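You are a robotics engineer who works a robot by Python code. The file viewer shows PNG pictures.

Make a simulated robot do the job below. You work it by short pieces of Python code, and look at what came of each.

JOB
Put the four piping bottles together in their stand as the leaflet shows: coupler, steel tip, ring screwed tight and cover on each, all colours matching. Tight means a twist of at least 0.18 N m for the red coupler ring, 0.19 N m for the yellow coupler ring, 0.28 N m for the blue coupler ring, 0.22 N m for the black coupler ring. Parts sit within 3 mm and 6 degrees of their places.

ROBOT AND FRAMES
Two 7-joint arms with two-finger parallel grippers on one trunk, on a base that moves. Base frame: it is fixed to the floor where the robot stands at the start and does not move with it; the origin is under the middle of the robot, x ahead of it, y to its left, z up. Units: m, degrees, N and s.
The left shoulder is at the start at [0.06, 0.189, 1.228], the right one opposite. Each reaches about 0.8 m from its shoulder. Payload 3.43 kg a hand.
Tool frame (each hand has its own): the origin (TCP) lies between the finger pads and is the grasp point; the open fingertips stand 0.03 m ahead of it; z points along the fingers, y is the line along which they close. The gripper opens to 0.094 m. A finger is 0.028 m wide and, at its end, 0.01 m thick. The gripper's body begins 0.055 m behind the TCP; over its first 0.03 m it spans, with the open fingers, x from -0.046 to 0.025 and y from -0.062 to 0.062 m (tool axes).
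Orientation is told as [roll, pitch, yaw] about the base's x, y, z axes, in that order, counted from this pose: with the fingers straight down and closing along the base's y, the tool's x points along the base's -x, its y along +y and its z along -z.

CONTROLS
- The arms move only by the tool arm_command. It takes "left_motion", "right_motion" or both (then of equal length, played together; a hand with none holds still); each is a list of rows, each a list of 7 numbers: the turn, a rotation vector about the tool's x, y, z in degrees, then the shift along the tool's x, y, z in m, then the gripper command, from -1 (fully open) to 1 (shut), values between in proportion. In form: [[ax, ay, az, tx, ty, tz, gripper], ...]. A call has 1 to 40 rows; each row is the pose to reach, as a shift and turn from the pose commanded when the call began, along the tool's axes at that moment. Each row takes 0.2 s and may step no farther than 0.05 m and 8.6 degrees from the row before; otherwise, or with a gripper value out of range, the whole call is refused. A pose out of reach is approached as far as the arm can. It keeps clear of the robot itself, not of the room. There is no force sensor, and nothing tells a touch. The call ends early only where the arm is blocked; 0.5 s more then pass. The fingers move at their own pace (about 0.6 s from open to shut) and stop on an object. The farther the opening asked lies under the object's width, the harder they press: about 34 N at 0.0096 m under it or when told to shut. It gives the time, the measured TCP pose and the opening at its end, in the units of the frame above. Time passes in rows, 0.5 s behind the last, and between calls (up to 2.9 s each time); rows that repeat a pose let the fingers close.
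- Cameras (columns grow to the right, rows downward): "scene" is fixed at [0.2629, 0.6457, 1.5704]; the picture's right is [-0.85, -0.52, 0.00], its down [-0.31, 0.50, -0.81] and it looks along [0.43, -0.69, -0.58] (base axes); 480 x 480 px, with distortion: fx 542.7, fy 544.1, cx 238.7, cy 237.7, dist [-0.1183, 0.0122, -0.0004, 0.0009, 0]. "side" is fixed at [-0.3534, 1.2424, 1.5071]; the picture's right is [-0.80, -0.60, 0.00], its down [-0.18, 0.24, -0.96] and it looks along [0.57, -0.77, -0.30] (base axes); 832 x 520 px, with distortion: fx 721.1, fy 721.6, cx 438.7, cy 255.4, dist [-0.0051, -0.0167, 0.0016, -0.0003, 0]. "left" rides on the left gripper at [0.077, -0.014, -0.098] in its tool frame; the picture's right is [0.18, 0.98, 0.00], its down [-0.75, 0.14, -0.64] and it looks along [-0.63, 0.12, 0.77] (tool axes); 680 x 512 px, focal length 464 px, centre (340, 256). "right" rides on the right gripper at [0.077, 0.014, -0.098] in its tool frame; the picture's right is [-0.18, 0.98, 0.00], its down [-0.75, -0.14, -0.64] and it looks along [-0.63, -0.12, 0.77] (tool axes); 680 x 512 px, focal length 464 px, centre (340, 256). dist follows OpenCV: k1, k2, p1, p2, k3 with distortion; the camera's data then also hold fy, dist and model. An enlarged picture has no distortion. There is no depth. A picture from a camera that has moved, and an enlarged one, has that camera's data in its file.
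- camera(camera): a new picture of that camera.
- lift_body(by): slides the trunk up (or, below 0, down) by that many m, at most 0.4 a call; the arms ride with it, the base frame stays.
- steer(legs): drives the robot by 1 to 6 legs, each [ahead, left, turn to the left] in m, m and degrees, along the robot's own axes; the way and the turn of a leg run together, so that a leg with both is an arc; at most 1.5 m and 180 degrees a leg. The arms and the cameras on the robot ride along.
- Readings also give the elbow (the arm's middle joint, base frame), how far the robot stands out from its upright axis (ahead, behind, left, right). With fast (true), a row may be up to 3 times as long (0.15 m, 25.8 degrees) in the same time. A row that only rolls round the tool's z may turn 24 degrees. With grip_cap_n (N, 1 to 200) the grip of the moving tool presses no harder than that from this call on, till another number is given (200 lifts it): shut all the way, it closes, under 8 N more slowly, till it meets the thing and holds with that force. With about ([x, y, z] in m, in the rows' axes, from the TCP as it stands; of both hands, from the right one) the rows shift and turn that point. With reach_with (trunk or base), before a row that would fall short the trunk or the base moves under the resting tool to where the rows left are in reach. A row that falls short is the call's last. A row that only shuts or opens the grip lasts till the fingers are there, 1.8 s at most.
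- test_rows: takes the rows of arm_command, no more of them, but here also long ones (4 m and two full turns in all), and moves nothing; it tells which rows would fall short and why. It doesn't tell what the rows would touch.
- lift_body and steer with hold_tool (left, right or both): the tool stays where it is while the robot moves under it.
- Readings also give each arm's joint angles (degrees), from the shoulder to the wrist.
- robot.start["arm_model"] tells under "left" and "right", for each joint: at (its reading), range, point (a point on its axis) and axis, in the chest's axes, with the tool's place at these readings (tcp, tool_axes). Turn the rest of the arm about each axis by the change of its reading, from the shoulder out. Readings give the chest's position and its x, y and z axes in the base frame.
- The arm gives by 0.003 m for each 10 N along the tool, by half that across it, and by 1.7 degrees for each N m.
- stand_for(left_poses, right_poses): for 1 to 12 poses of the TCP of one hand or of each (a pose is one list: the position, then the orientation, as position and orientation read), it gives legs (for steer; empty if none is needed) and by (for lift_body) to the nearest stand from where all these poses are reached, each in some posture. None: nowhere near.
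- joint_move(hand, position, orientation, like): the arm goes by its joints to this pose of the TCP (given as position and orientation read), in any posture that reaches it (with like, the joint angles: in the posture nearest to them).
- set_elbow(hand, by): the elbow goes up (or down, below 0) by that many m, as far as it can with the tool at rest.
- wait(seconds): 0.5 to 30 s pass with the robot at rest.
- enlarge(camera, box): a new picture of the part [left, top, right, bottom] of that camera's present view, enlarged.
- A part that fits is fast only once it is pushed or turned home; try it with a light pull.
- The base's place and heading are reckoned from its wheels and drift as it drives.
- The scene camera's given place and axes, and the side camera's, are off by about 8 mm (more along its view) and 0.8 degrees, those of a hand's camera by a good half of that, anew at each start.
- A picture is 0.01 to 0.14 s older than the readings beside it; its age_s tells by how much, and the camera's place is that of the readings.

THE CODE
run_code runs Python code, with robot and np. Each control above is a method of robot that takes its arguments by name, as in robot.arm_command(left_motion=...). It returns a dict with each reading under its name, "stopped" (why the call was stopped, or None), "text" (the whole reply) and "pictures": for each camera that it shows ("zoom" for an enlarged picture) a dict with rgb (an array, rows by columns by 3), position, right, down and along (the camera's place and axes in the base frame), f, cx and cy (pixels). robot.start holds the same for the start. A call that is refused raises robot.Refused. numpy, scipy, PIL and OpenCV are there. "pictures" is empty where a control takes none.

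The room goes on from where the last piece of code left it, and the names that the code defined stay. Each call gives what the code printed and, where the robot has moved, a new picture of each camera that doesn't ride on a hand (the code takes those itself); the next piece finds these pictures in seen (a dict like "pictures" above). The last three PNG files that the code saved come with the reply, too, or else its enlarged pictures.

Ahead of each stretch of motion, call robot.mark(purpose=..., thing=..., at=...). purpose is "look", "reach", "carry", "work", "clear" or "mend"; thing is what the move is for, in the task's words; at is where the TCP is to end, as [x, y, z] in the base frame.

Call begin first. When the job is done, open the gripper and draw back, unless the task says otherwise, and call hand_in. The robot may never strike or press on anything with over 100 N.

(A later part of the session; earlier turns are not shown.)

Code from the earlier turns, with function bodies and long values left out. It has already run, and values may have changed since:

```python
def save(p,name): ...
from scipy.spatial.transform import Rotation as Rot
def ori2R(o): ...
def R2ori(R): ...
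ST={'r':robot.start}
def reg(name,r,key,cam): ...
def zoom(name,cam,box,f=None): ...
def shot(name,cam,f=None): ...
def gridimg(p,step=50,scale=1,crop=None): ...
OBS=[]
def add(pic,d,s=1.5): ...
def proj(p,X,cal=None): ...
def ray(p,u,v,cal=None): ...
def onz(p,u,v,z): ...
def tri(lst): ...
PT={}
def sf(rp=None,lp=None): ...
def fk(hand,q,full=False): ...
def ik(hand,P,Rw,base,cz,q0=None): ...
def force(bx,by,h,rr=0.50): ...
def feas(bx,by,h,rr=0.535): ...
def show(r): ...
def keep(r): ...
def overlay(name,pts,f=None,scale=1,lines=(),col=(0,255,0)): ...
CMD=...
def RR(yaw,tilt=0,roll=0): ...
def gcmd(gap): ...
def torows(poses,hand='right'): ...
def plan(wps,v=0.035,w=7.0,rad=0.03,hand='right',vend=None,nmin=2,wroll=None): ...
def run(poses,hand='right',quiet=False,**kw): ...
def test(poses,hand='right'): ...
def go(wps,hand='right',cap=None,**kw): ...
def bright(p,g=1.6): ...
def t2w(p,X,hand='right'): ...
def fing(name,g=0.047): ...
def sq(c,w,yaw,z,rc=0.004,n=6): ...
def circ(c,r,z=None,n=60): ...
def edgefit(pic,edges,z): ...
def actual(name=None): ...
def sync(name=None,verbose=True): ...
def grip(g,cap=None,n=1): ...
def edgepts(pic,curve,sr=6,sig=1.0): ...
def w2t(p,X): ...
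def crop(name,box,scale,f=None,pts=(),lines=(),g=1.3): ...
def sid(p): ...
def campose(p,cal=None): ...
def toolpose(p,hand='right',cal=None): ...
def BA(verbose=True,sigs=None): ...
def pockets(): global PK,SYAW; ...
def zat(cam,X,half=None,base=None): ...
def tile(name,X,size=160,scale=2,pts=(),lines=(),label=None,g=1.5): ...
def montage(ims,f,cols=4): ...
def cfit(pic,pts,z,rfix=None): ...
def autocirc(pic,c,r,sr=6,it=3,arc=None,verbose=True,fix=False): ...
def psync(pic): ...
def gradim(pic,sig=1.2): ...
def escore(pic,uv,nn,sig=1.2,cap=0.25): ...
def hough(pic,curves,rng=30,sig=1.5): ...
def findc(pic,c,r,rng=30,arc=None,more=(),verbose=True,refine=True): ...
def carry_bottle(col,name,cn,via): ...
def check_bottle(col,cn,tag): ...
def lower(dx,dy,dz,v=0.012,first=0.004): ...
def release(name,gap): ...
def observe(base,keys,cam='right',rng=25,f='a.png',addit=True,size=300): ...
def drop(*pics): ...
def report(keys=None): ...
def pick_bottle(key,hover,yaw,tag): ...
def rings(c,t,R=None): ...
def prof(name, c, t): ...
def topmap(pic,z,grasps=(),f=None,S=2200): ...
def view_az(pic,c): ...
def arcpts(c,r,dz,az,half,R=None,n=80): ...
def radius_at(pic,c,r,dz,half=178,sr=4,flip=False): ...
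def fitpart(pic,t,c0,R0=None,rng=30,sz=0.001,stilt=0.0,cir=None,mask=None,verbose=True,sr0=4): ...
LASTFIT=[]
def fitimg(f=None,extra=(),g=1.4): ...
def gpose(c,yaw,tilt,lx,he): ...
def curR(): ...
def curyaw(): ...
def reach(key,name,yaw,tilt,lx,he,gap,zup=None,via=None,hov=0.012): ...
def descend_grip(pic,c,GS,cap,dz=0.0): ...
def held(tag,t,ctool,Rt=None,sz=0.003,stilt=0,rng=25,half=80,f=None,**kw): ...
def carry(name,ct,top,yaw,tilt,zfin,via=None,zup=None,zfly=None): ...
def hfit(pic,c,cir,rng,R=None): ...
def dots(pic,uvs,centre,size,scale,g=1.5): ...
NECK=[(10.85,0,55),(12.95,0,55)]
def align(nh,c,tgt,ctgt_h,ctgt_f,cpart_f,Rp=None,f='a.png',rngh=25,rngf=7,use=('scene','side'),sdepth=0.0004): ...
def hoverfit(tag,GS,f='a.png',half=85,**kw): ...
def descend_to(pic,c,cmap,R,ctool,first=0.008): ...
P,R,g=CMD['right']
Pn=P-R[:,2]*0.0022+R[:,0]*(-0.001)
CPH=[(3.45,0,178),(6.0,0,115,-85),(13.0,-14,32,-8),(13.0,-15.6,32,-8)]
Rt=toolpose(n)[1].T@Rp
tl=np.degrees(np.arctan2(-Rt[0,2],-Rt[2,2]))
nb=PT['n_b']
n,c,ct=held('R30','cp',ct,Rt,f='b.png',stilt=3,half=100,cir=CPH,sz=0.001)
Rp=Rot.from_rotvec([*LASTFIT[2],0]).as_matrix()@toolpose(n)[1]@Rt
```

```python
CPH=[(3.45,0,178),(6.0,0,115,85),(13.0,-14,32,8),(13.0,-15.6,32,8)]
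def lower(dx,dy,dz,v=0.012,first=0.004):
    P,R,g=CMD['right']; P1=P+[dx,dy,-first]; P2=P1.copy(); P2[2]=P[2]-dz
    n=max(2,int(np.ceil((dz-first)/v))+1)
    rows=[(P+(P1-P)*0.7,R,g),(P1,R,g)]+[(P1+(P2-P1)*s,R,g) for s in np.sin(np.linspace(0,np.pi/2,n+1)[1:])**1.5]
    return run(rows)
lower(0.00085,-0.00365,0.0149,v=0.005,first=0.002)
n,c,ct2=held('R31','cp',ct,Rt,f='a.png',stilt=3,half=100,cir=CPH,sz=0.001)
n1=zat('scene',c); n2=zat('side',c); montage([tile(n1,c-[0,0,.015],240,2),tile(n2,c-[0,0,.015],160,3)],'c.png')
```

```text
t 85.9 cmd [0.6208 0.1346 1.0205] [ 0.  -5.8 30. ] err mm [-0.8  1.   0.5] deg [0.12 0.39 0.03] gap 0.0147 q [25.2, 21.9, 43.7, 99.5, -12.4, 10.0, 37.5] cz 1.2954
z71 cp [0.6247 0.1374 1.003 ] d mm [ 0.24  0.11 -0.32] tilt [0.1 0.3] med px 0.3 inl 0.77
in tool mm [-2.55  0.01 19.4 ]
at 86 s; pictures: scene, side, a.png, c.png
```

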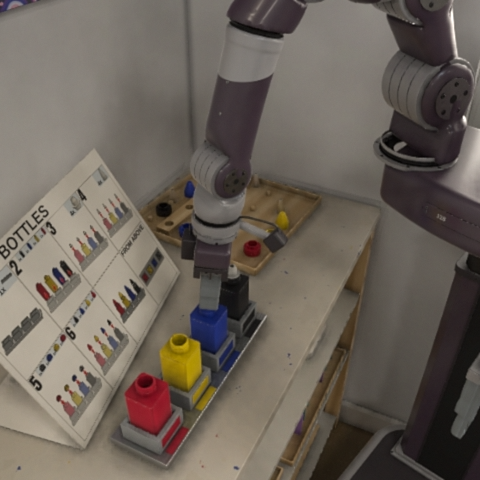

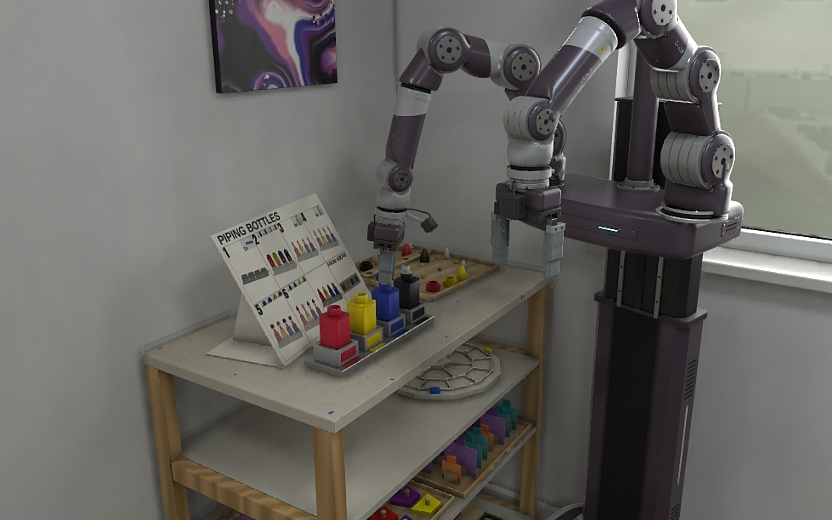

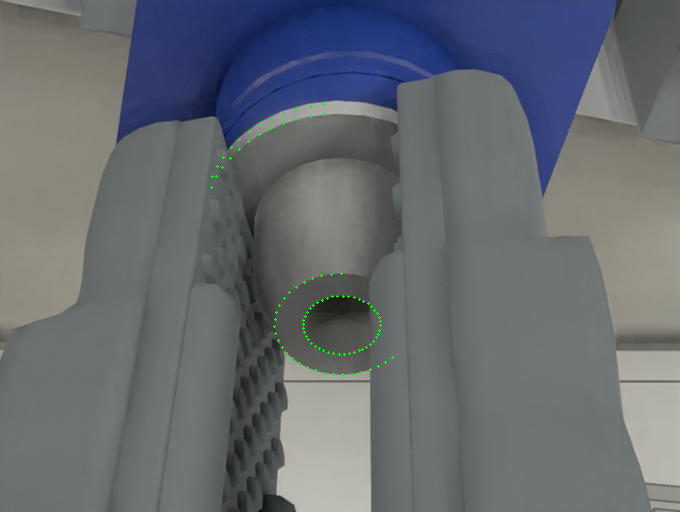

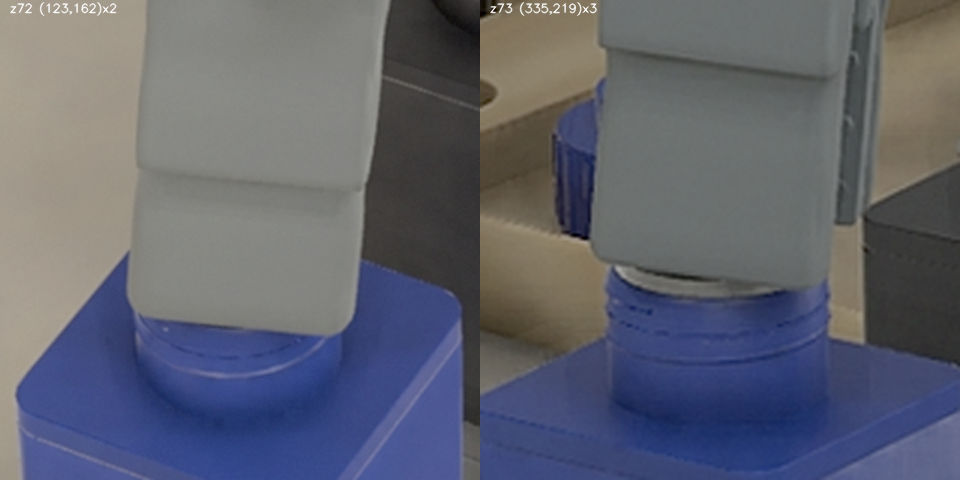

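```python
release('coupler',0.034)
GS=dict(key='cp1',name='coupler',yaw=90,tilt=0,lx=-0.002,he=0.8785,gap=0.030)
run(reach(**GS,zup=1.06,via=[((0.72,0.0,1.04),RR(62),None)]))
n,c=hoverfit('R32',GS,stilt=5)
def check_top(col,t,key,z,cams=('scene','side')):
    c0=np.r_[PT['n_'+col][:2],z]; n1=zat('scene',c0); n2=zat('side',c0); ck=fitpart(n1,t,c0,rng=12,sz=0.0002,sr0=3); PT[key]=ck
    return [tile(n1,ck-[0,0,.015],240,2,lines=LASTFIT[1]),tile(n2,ck-[0,0,.015],160,3)]
montage(check_top('b','cp','c_b',1.0017),'c.png')
```

```text
t 86.5 cmd [0.6208 0.1346 1.0205] [ 0.  -5.8 30. ] err mm [-0.9  1.4  0.6] deg [0.12 0.39 0.03] gap 0.0336 q [25.2, 22.0, 43.6, 99.4, -12.2, 10.2, 37.4] cz 1.2954
t 89.6 cmd [ 0.7797 -0.1091  0.9311] [ 0.  0. 90.] err mm [-2.6  0.7 -1.8] deg [ 0.1 -0.  -0.1] gap 0.0308 q [75.3, 44.8, 38.5, 85.9, -0.1, 10.7, -84.6] cz 1.2985
z74 cp [ 0.78   -0.1063  0.8885] d mm [ 0.29  0.82 -0.64] tilt [ 0.1 -0.2] med px 0.25 inl 0.89
z75 cp [0.6243 0.1397 1.0017] d mm [ 0.55 -0.73  0.  ] tilt [0. 0.] med px 0.25 inl 0.86
at 90 s; pictures: scene, side, a.png, c.png
```

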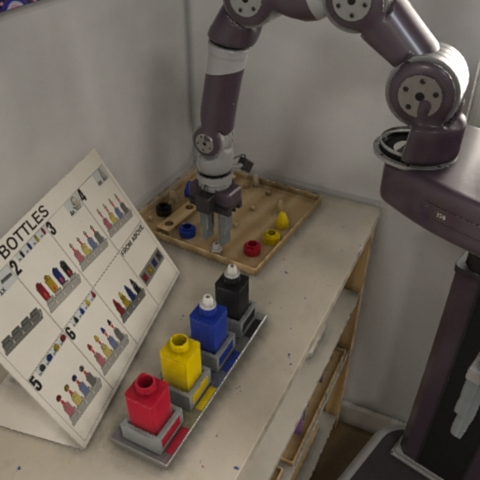

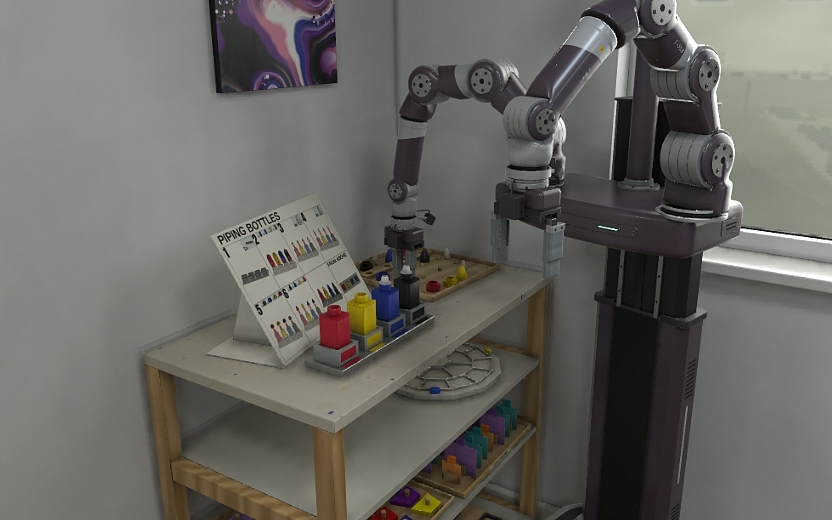

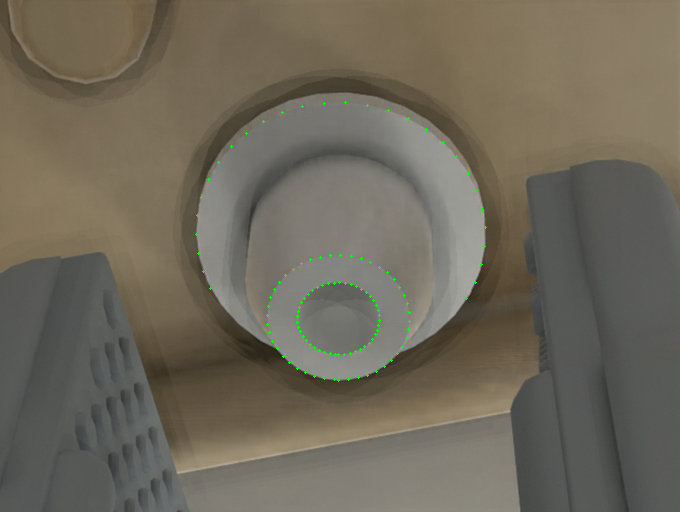

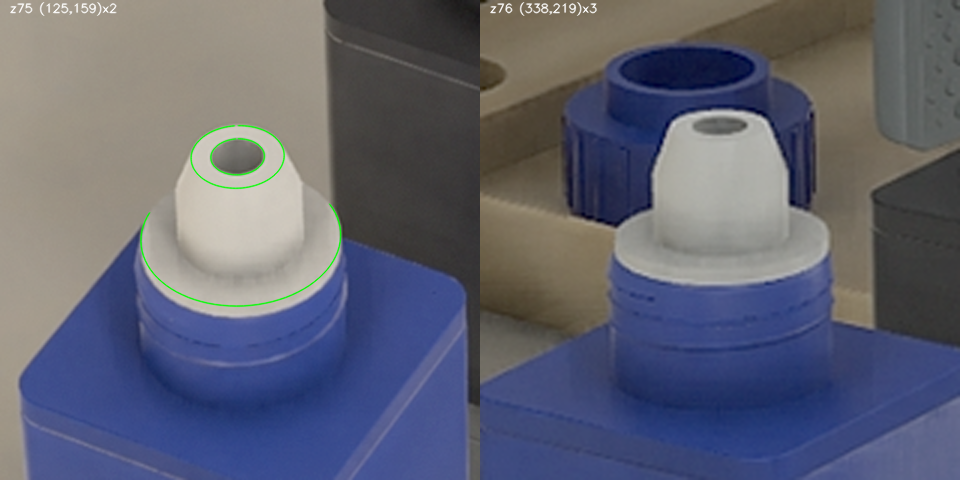

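```python
descend_to(n,c,PT['cp1'],RR(90),[-0.002,0,0.0196])
Rt=np.diag([-1.,1,-1])
n,c,ct=held('R33','cp',[-0.002,0,0.0196],Rt,f='a.png',stilt=3)
assert abs(ct[1])<0.003 and 0.0184<ct[2]<0.022
grip(1.0,cap=15)
assert 0.013<ST['r']['right_finger_gap']<0.018
n,c,ct=held('R34','cp',ct*[1,0,1],Rt,stilt=3,cir=CPH,sz=0.0005)
ny=PT['n_y']
run(carry('coupler',ct,[ny[0],ny[1],0.986+0.007+0.0235],-20,0,1.0015,via=[((0.715,0.03,1.08),RR(40),None)],zfly=1.07))
n,c,ct=held('R35','cp',ct,Rt,f='b.png',stilt=3,half=100,cir=CPH,sz=0.0005)
Rp=Rot.from_rotvec([*LASTFIT[2],0]).as_matrix()@toolpose(n)[1]@Rt; print('axis',Rp[:,2])
CPF=[(13,-14,35,45),(13,-15.6,40,40),(8.8,-23.5,45)]
Xp,Xt=align(n,c,np.r_[ny[:2],0.986],NECK,[(10.85,0,110),(12.95,0,110)],CPF,None,f='c.png')
```

```text
move mm [  1.26  -1.05 -21.29]
t 90.7 cmd [ 0.7797 -0.1091  0.9087] [ 0.  0. 90.] err mm [-0.3  0.   0.4] deg [ 0.   0.  -0.1] gap 0.0308 q [75.4, 48.7, 38.5, 82.8, -0.2, 9.8, -84.6] cz 1.2985
z77 cp [ 0.7809 -0.1067  0.888 ] d mm [-0.42 -0.48 -1.02] tilt [ 0.2 -0.1] med px 0.25 inl 0.92
in tool mm [-1.52  0.42 20.62]
t 91.9 cmd [ 0.7797 -0.1091  0.9087] [ 0.  0. 90.] err mm [-0.   0.3  0.2] deg [-0.2  0.2 -0.1] gap 0.0158 q [75.3, 48.9, 38.4, 82.6, -1.0, 10.2, -83.7] cz 1.2985
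z78 cp [ 0.7809 -0.1058  0.8883] d mm [0.17 0.6  0.1 ] tilt [ 1.2 -0.2] med px 0.42 inl 0.77
in tool mm [-2.12 -0.17 20.52]
t 96.5 cmd [0.6135 0.2257 1.037 ] [  0.   0. -20.] err mm [-0.9  0.7  1.1] deg [ 0.  0. -0.] gap 0.0158 q [18.1, 35.4, 29.3, 86.1, -0.3, 29.1, 82.7] cz 1.2983
z79 cp [0.6145 0.226  1.0176] d mm [-0.03  0.13  0.31] tilt [0.  0.2] med px 0.26 inl 0.86
in tool mm [-2.05 -0.06 20.21]
axis [0.0014 0.0018 1.    ]
hand only: part-target mm [-0.57  1.35 31.6 ]
joint:     part-target mm [-0.73  1.3  31.65] target [0.6158 0.2248 0.9862] stop [ 0.57  0.08  0.19 -0.02] res [ 0.8  0.4  1.2 -0.1 -1.2  0.2 -0.3  0.6  0.4 -0.4]
at 97 s; pictures: scene, side, a.png, b.png, c.png
```

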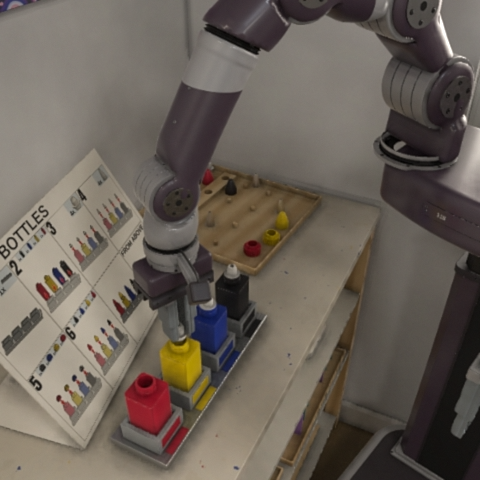

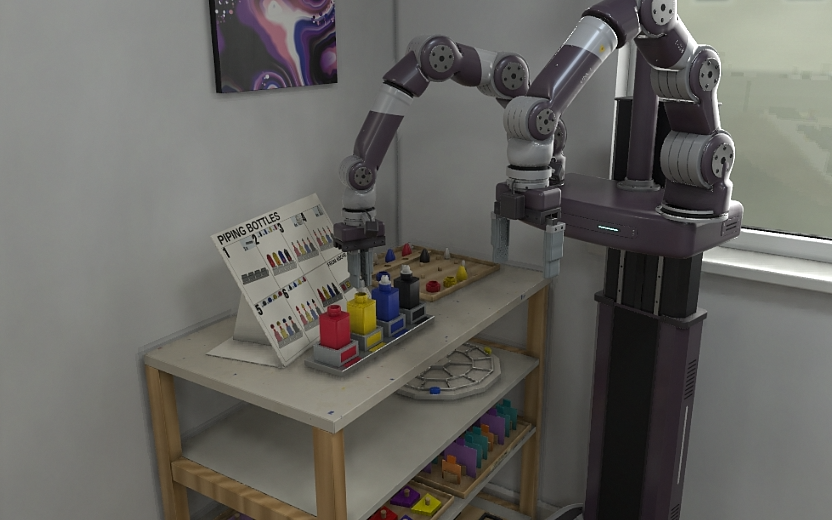

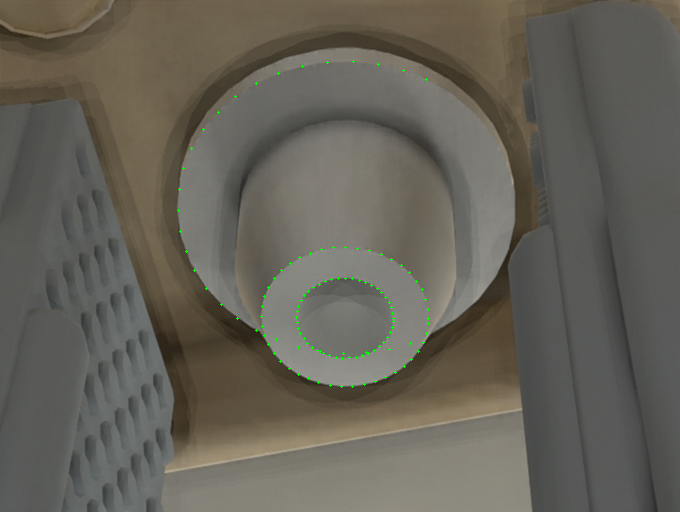

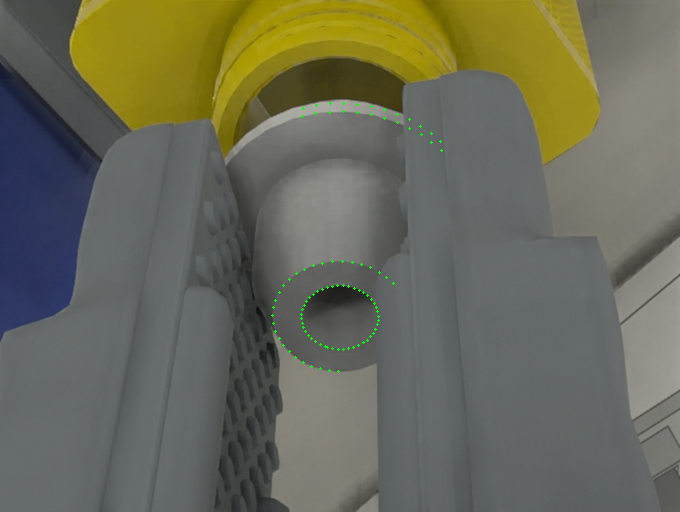

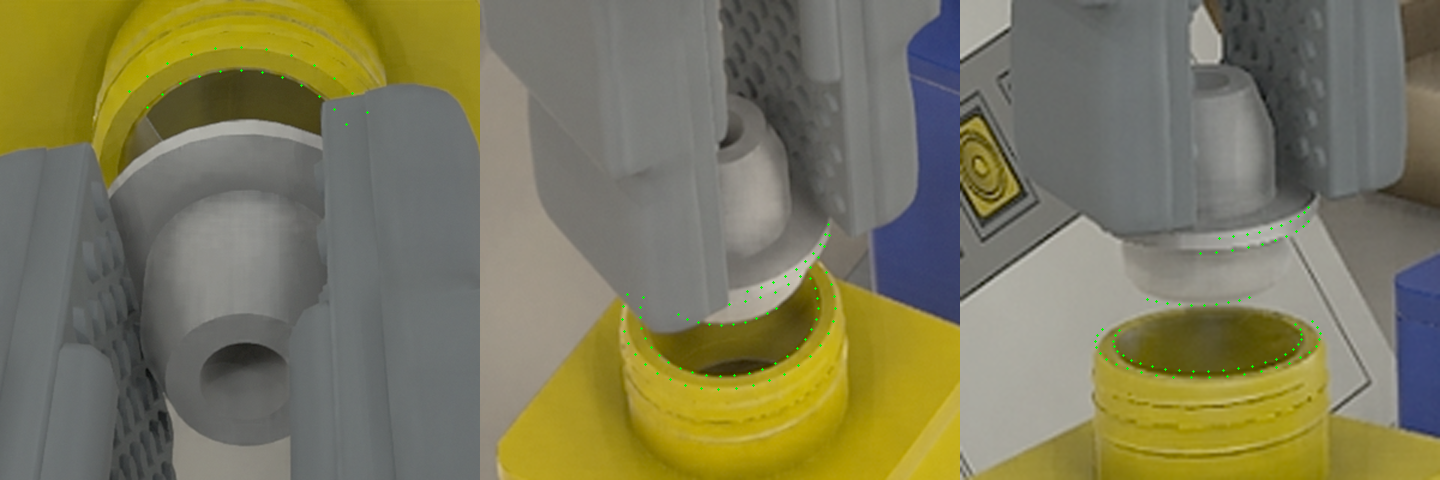

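```python
_fitpart0=fitpart
def axisR(a):
    a=np.array(a,float); a/=np.linalg.norm(a); v=np.cross([0,0,1.],a); s=np.linalg.norm(v)
    return np.eye(3) if s<1e-9 else Rot.from_rotvec(v/s*np.arctan2(s,a[2])).as_matrix()
def fitpart(pic,t,c0,R0=None,**kw):
    R0=np.eye(3) if R0 is None else axisR(R0[:,2])
    c=_fitpart0(pic,t,c0,R0,**kw); LASTFIT.append(Rot.from_rotvec([*LASTFIT[2],0]).as_matrix()@R0); return c
lower(0.00065,-0.0013,0.0172,v=0.005,first=0.002)
n,c,ct2=held('R36','cp',ct,Rt,f='a.png',stilt=3,half=100,cir=CPH,sz=0.001)
n1=zat('scene',c); n2=zat('side',c); montage([tile(n1,c-[0,0,.015],240,2),tile(n2,c-[0,0,.015],160,3)],'c.png')
base=(0.2245,-0.169,80.5)
for yaw,tl in ((-38,20),(-38,24),(-38,28),(-32,24)):
    Pg,R=gpose(PT['cp4'],yaw,tl,0.0063,0.8815); print(yaw,tl,ik('right',Pg,R,base,1.298))
    GS=dict(key='cp4',name='coupler',yaw=yaw,tilt=tl,lx=0.0063,he=0.8815,gap=0.027)
    pl=[((0.6135,0.2257,1.06),None,None),((0.76,-0.05,1.04),RR(-28,8),None),(Pg+[0,0,0.06],R,None),(Pg,R,None)]
    test(plan(pl,v=0.04))
```

```text
t 98.2 cmd [0.6142 0.2244 1.0198] [  0.   0. -20.] err mm [-0.8 -1.3  1.7] deg [ 0.03 -0.22  0.1 ] gap 0.0158 q [18.5, 37.5, 30.1, 85.1, -0.4, 27.0, 82.3] cz 1.2984
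z82 cp [0.6162 0.2236 1.0017] d mm [-0.21  0.15  0.39] tilt [-0.3  0.2] med px 0.31 inl 0.81
in tool mm [-1.8   0.01 19.81]
-38 20 (array([101.8086,  97.8728,  -1.8424,  27.6286,  -9.3983,  37.494 ,  23.1948]), np.float64(0.00013421361494914867))
every row is in reach
-38 24 (array([101.3425,  89.85  ,   5.8939,  34.8659, -15.3761,  27.1836,  29.4694]), np.float64(0.0006823770441497175))
every row is in reach
-38 28 (array([100.8652,  84.1508,  14.2746,  36.1481, -24.4769,  20.2416,  38.7747]), np.float64(0.002264317784149514))
every row is in reach
-32 24 (array([102.3107,  88.6763,   7.0603,  35.6969,  -9.8734,  25.231 ,  18.2436]), np.float64(6.212190006651321e-05))
every row is in reach
at 98 s; pictures: scene, side, a.png, c.png
```

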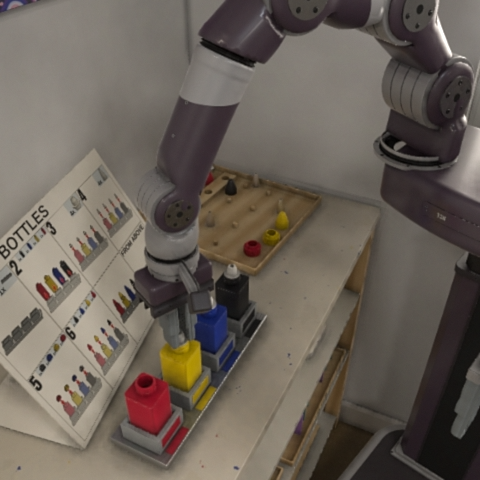

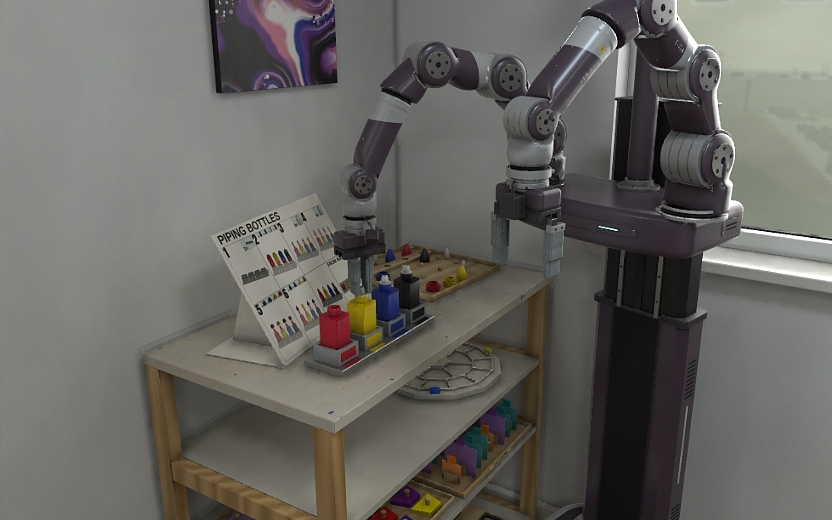

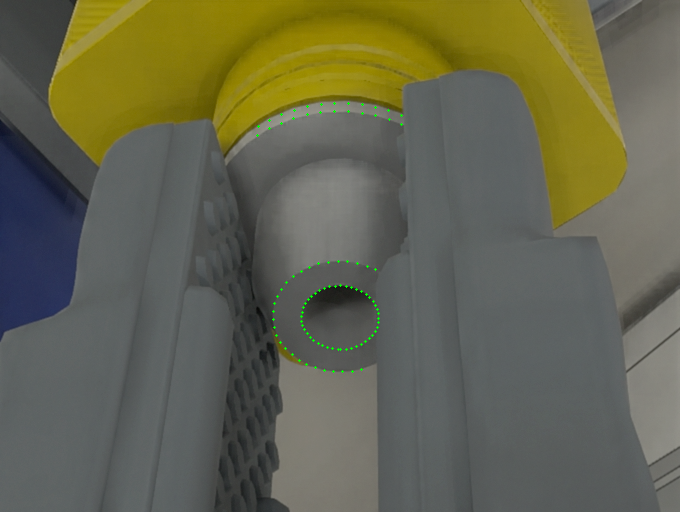

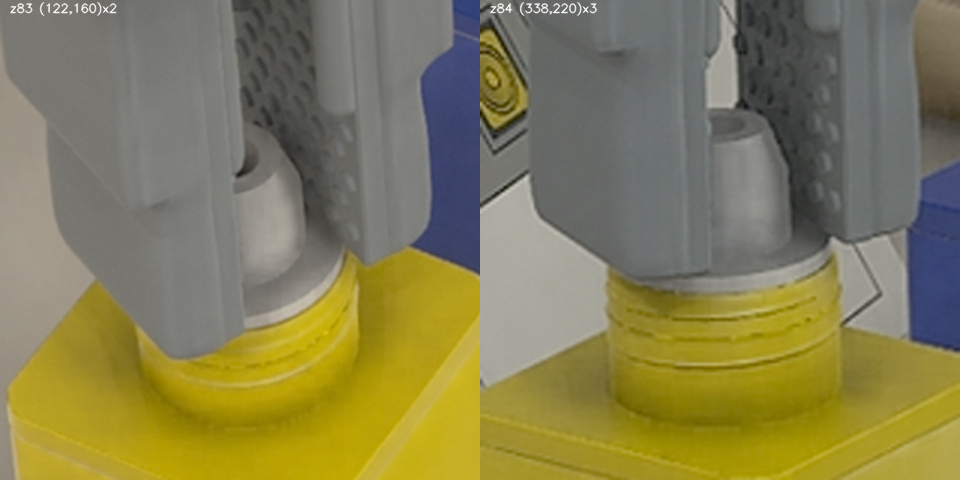

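```python
release('coupler',0.034)
GS=dict(key='cp4',name='coupler',yaw=-38,tilt=23,lx=0.0063,he=0.8812,gap=0.026)
run(reach(**GS,zup=1.062,via=[((0.76,-0.05,1.05),RR(-28,6),None)]))
n,c=hoverfit('R37',GS,stilt=5); shot('tmp','right','b.png')
montage(check_top('y','cp','c_y',1.0017),'c.png')
```

```text
t 98.8 cmd [0.6142 0.2244 1.0198] [  0.   0. -20.] err mm [ 0.1 -0.6 -0.3] deg [-0.03 -0.09  0.1 ] gap 0.0338 q [18.5, 37.6, 30.2, 85.1, -0.3, 27.0, 82.3] cz 1.2983
t 104.6 cmd [ 0.9921 -0.3864  0.9366] [  0. -23. -38.] err mm [0.4 0.5 0.3] deg [0.05 0.21 0.06] gap 0.0256 q [101.5, 84.0, 7.6, 38.2, -13.8, 28.9, 27.7] cz 1.2967
z85 cp [ 0.9977 -0.389   0.8893] d mm [0.92 0.98 0.31] tilt [-0.1 -0. ] med px 0.23 inl 0.96
z86 cp [0.6166 0.2241 1.0017] d mm [ 1.09 -0.71  0.  ] tilt [0. 0.] med px 0.24 inl 0.84
at 105 s; pictures: scene, side, a.png, b.png, c.png
```

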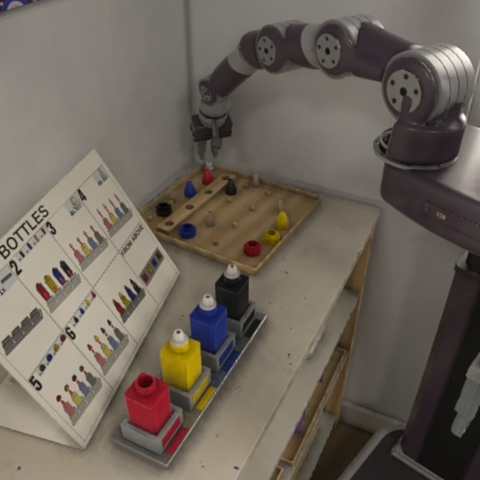

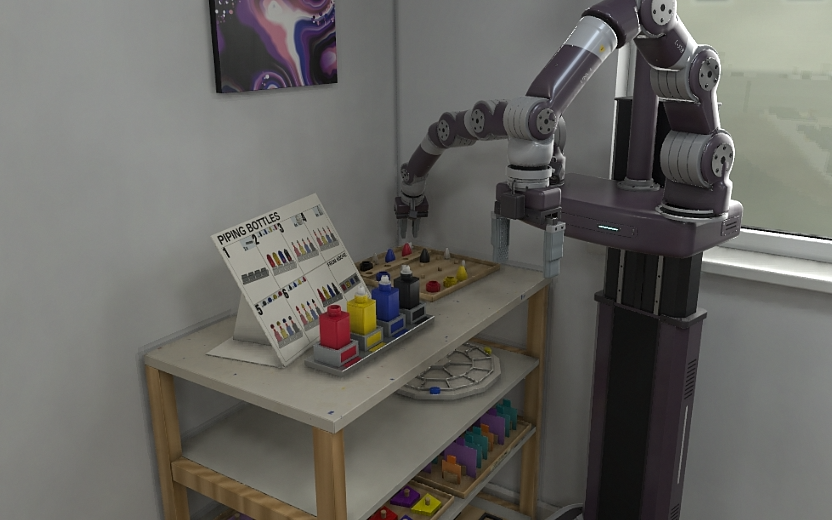

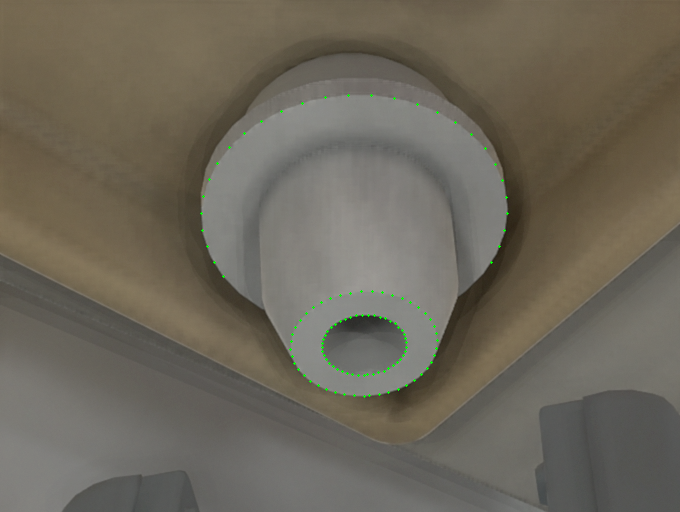

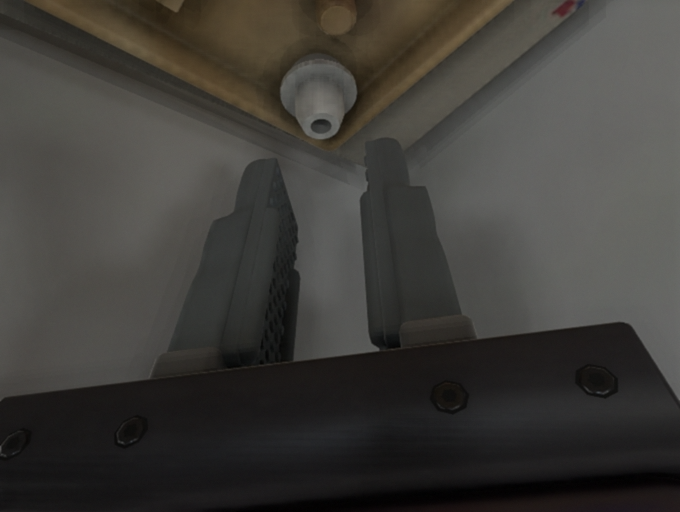

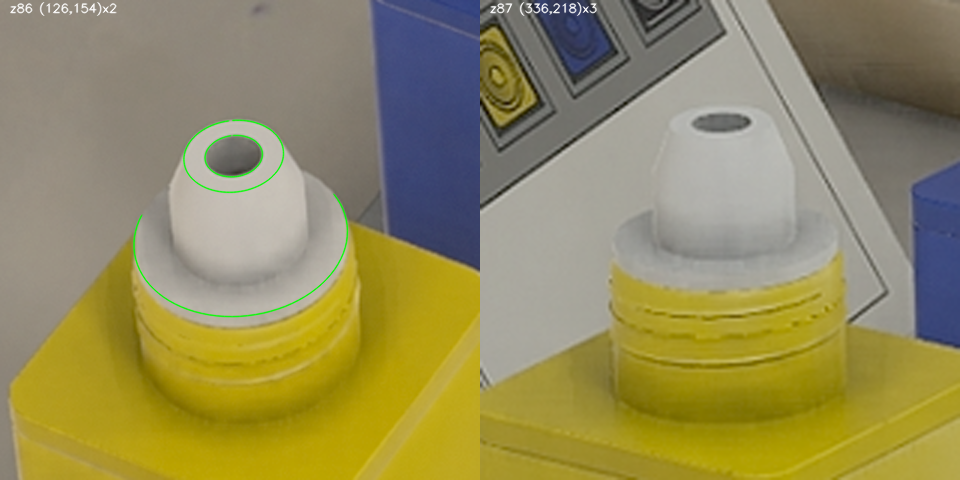

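```python
add(n,dict(cp4=tuple(proj(n,c))),2)
descend_grip(n,c,GS,15)
Rt=RR(-38,23).T@np.eye(3)
Pg,Rg=gpose(PT['cp4'],-38,23,0.0063,0.8812); ct0=Rg.T@(PT['cp4']-Pg); print('want',ct0*1000)
n,c,ct=held('R38','cp',ct0,Rt,f='a.png',stilt=3)
Pa,Ra=toolpose(n); print('corner above flange mm',((Pa+Ra@[0.014,0,0.03])[2]-(c[2]-0.014))*1000)
n1=zat('scene',c); n2=zat('side',c); montage([tile(n1,c-[0,0,.005],160,3),tile(n2,c-[0,0,.005],120,4)],'c.png')
```

```text
move mm [ -0.48  -0.02 -26.66]
t 105.7 cmd [ 0.9921 -0.3864  0.9113] [  0. -23. -38.] err mm [-1.   0.5  0.6] deg [0.1  0.43 0.02] gap 0.0256 q [101.6, 90.6, 5.3, 33.3, -13.4, 29.7, 27.3] cz 1.2967
want [ 3.2418 -0.     22.7952]
z88 cp [ 0.9985 -0.3896  0.8888] d mm [ 0.66 -0.24 -0.67] tilt [-0.1 -0.3] med px 0.25 inl 0.91
in tool mm [ 2.88  0.22 23.67]
corner above flange mm 3.871538935242058
at 106 s; pictures: scene, side, a.png, c.png
```

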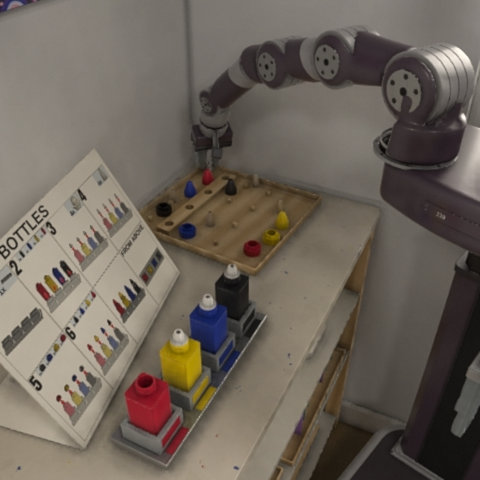

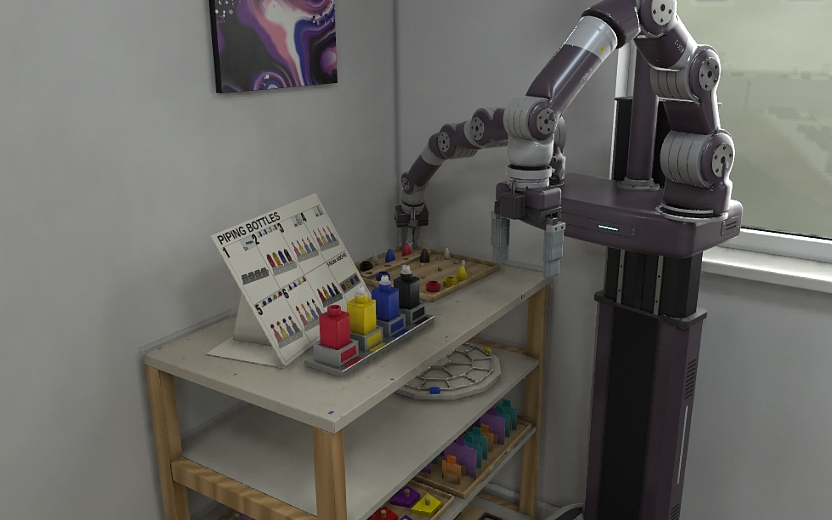

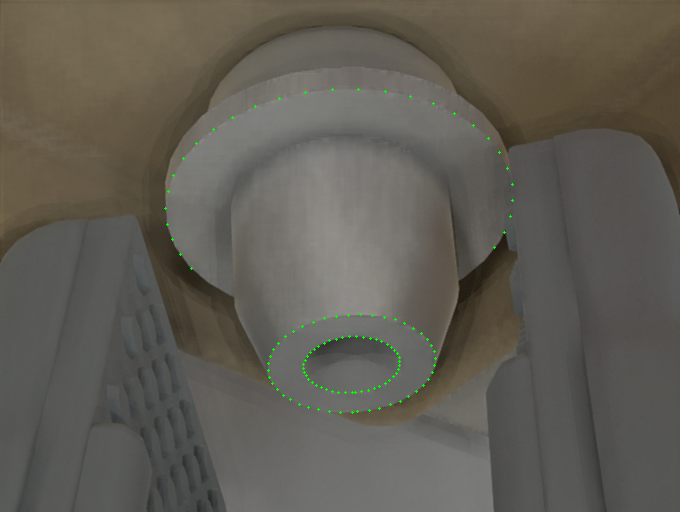

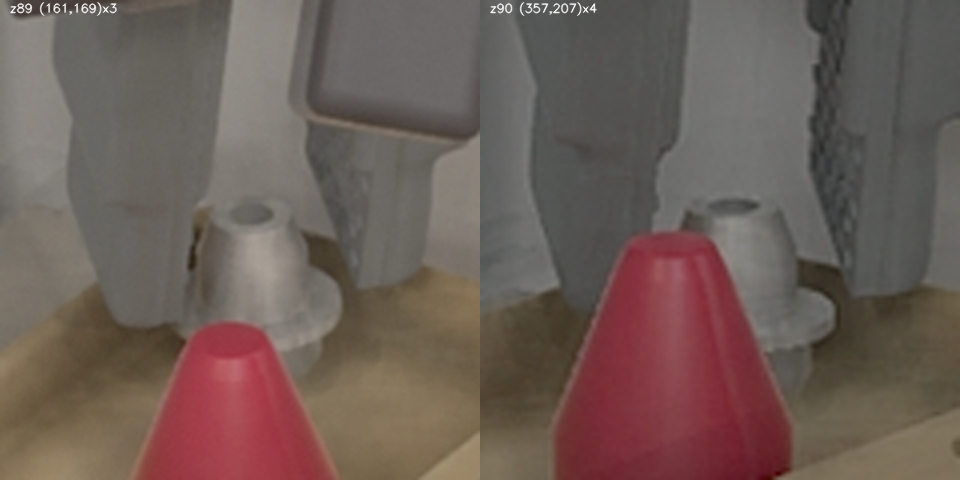

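```python
P,R,g=CMD['right']; Pn=P+[0,0,-0.0008]
run([(Pn,R,g),(Pn,R,1.0)],grip_cap_n=15)
n,c,ct=held('R39','cp',ct*[1,0,1]-[0,0,0.0007],Rt,stilt=3,cir=CPH,sz=0.0007,f='a.png')
print(LASTFIT[3][:,2])
nr=PT['n_r']
pl=carry('coupler',ct,[nr[0],nr[1],0.986+0.007+0.0235],60,23,1.0015,via=[((0.86,-0.17,1.03),RR(-5,23),None),((0.735,0.10,1.075),RR(35,23),None)],zfly=1.07)
test(pl); print(len(pl))
```

```text
t 107.0 cmd [ 0.9921 -0.3864  0.9105] [  0. -23. -38.] err mm [-0.4 -0.1 -0.9] deg [0.06 0.08 0.  ] gap 0.0159 q [101.6, 90.4, 5.7, 33.6, -13.6, 28.8, 27.6] cz 1.2967
z91 cp [ 0.9982 -0.389   0.8884] d mm [-0.    0.18  0.95] tilt [-0.7  0.7] med px 0.47 inl 0.81
in tool mm [ 2.62  0.14 22.05]
[0.0121 0.0117 0.9999]
every row is in reach
25
at 107 s; pictures: scene, side, a.png
```

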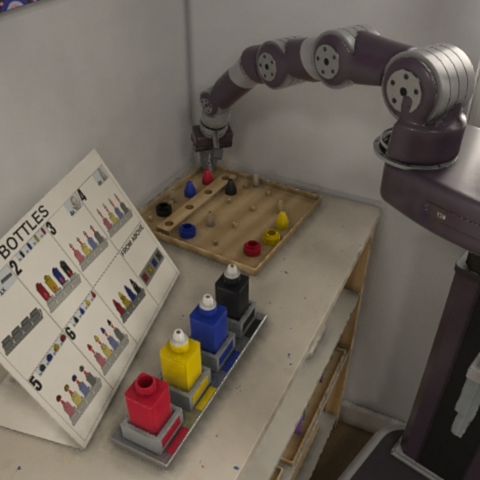

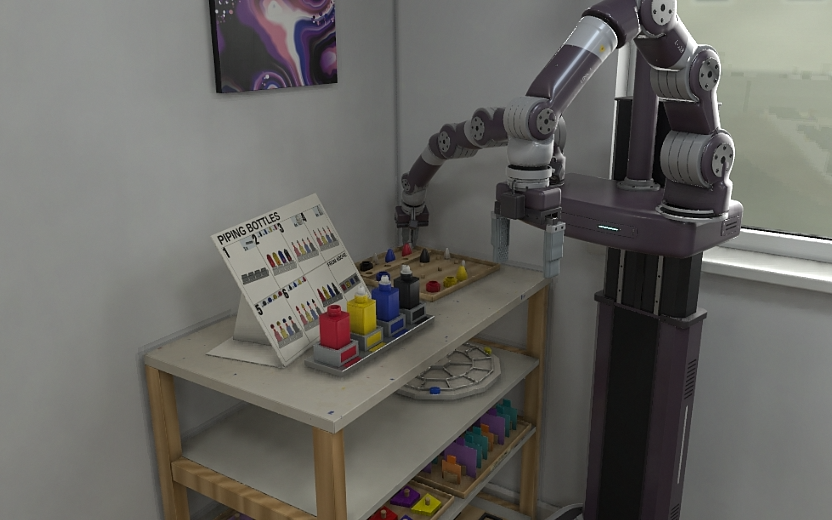

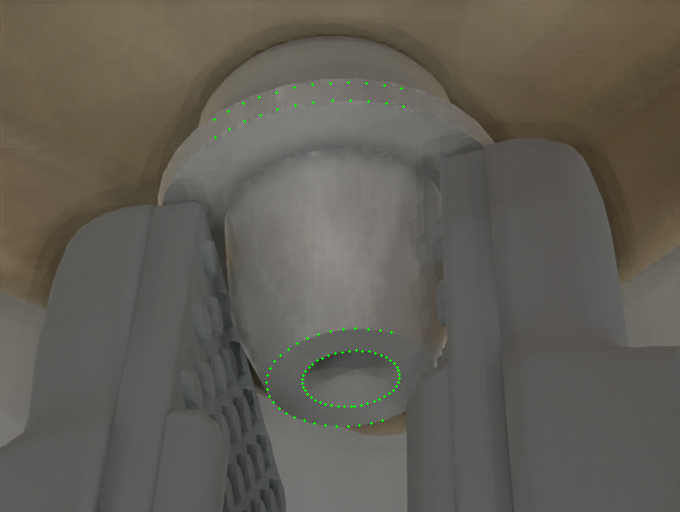

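```python
run(pl)
n,c,ct=held('R40','cp',ct,Rt,f='b.png',stilt=4,half=100,cir=CPH,sz=0.0005); Rp=LASTFIT[3]; print(Rp[:,2])
Xp,Xt=align(n,c,np.r_[nr[:2],0.986],[(10.85,0,80),(12.95,0,80)],[(10.85,0,90),(12.95,0,90)],[(13,-15.6,60),(8.8,-23.5,60)],Rp,f='c.png',rngh=35)
```

```text
t 113.1 cmd [0.6051 0.3048 1.0378] [  0. -23.  60.] err mm [-2.  -0.3 -1.9] deg [ 0.05  0.08 -0.36] gap 0.0159 q [11.7, 28.3, 47.4, 74.9, -27.1, 7.3, 35.3] cz 1.2992
z92 cp [0.6082 0.3107 1.0146] d mm [ 0.02 -0.02 -0.08] tilt [-0.7 -0.6] med px 0.25 inl 0.85
in tool mm [ 2.65  0.12 22.12]
[-0.0073  0.0108  0.9999]
hand only: part-target mm [-0.44  0.11 28.64]
joint:     part-target mm [-1.01 -0.15 28.62] target [0.6075 0.3104 0.9861] stop [-1.46 -0.11 -0.24 -0.54] res [-1.7  2.4  3.1  1.7 -4.5 -2.6 -1.3  1.   2.4 -0.1]
at 113 s; pictures: scene, side, b.png, c.png
```

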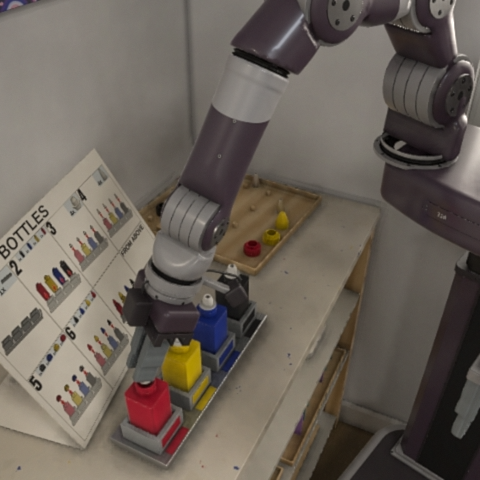

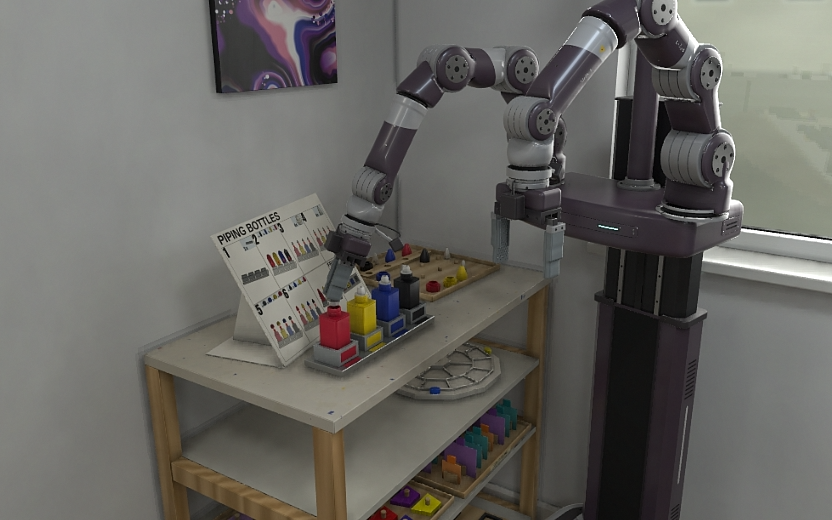

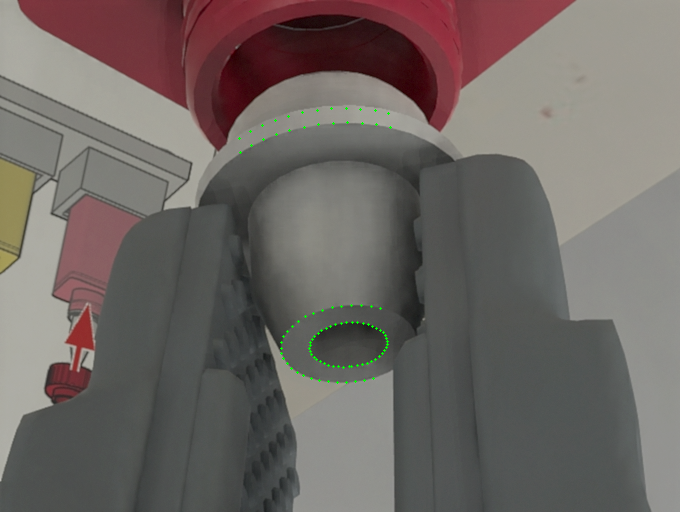

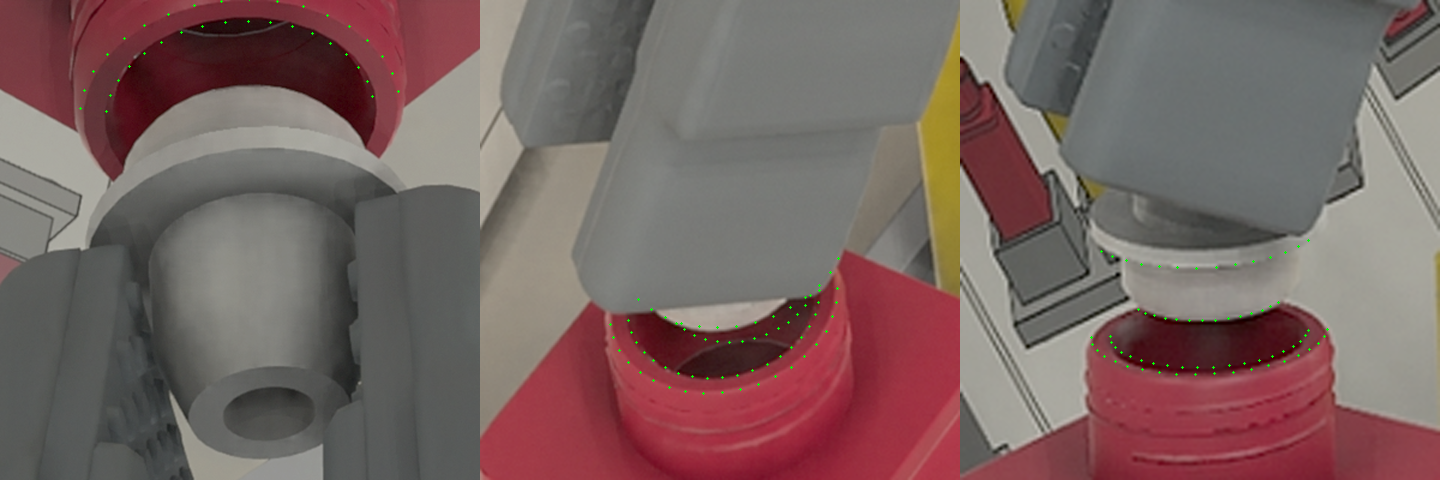

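```python
lower(0.0003,0.0001,0.0145,v=0.005,first=0.002)
n,c,ct2=held('R41','cp',ct,Rt,f='a.png',stilt=3,half=100,cir=CPH,sz=0.001)
n1=zat('scene',c); n2=zat('side',c); montage([tile(n1,c-[0,0,.015],240,2),tile(n2,c-[0,0,.015],160,3)],'c.png')
```

```text
t 114.6 cmd [0.6054 0.3049 1.0233] [  0. -23.  60.] err mm [-1.6  0.2 -0.7] deg [ 0.09  0.16 -0.22] gap 0.0159 q [11.8, 29.4, 49.9, 71.8, -29.0, 6.8, 37.2] cz 1.2993
z95 cp [0.6085 0.3104 1.002 ] d mm [ 0.04  0.04 -0.05] tilt [-0.7 -0.5] med px 0.26 inl 0.84
in tool mm [ 2.62  0.1  22.19]
at 115 s; pictures: scene, side, a.png, c.png
```

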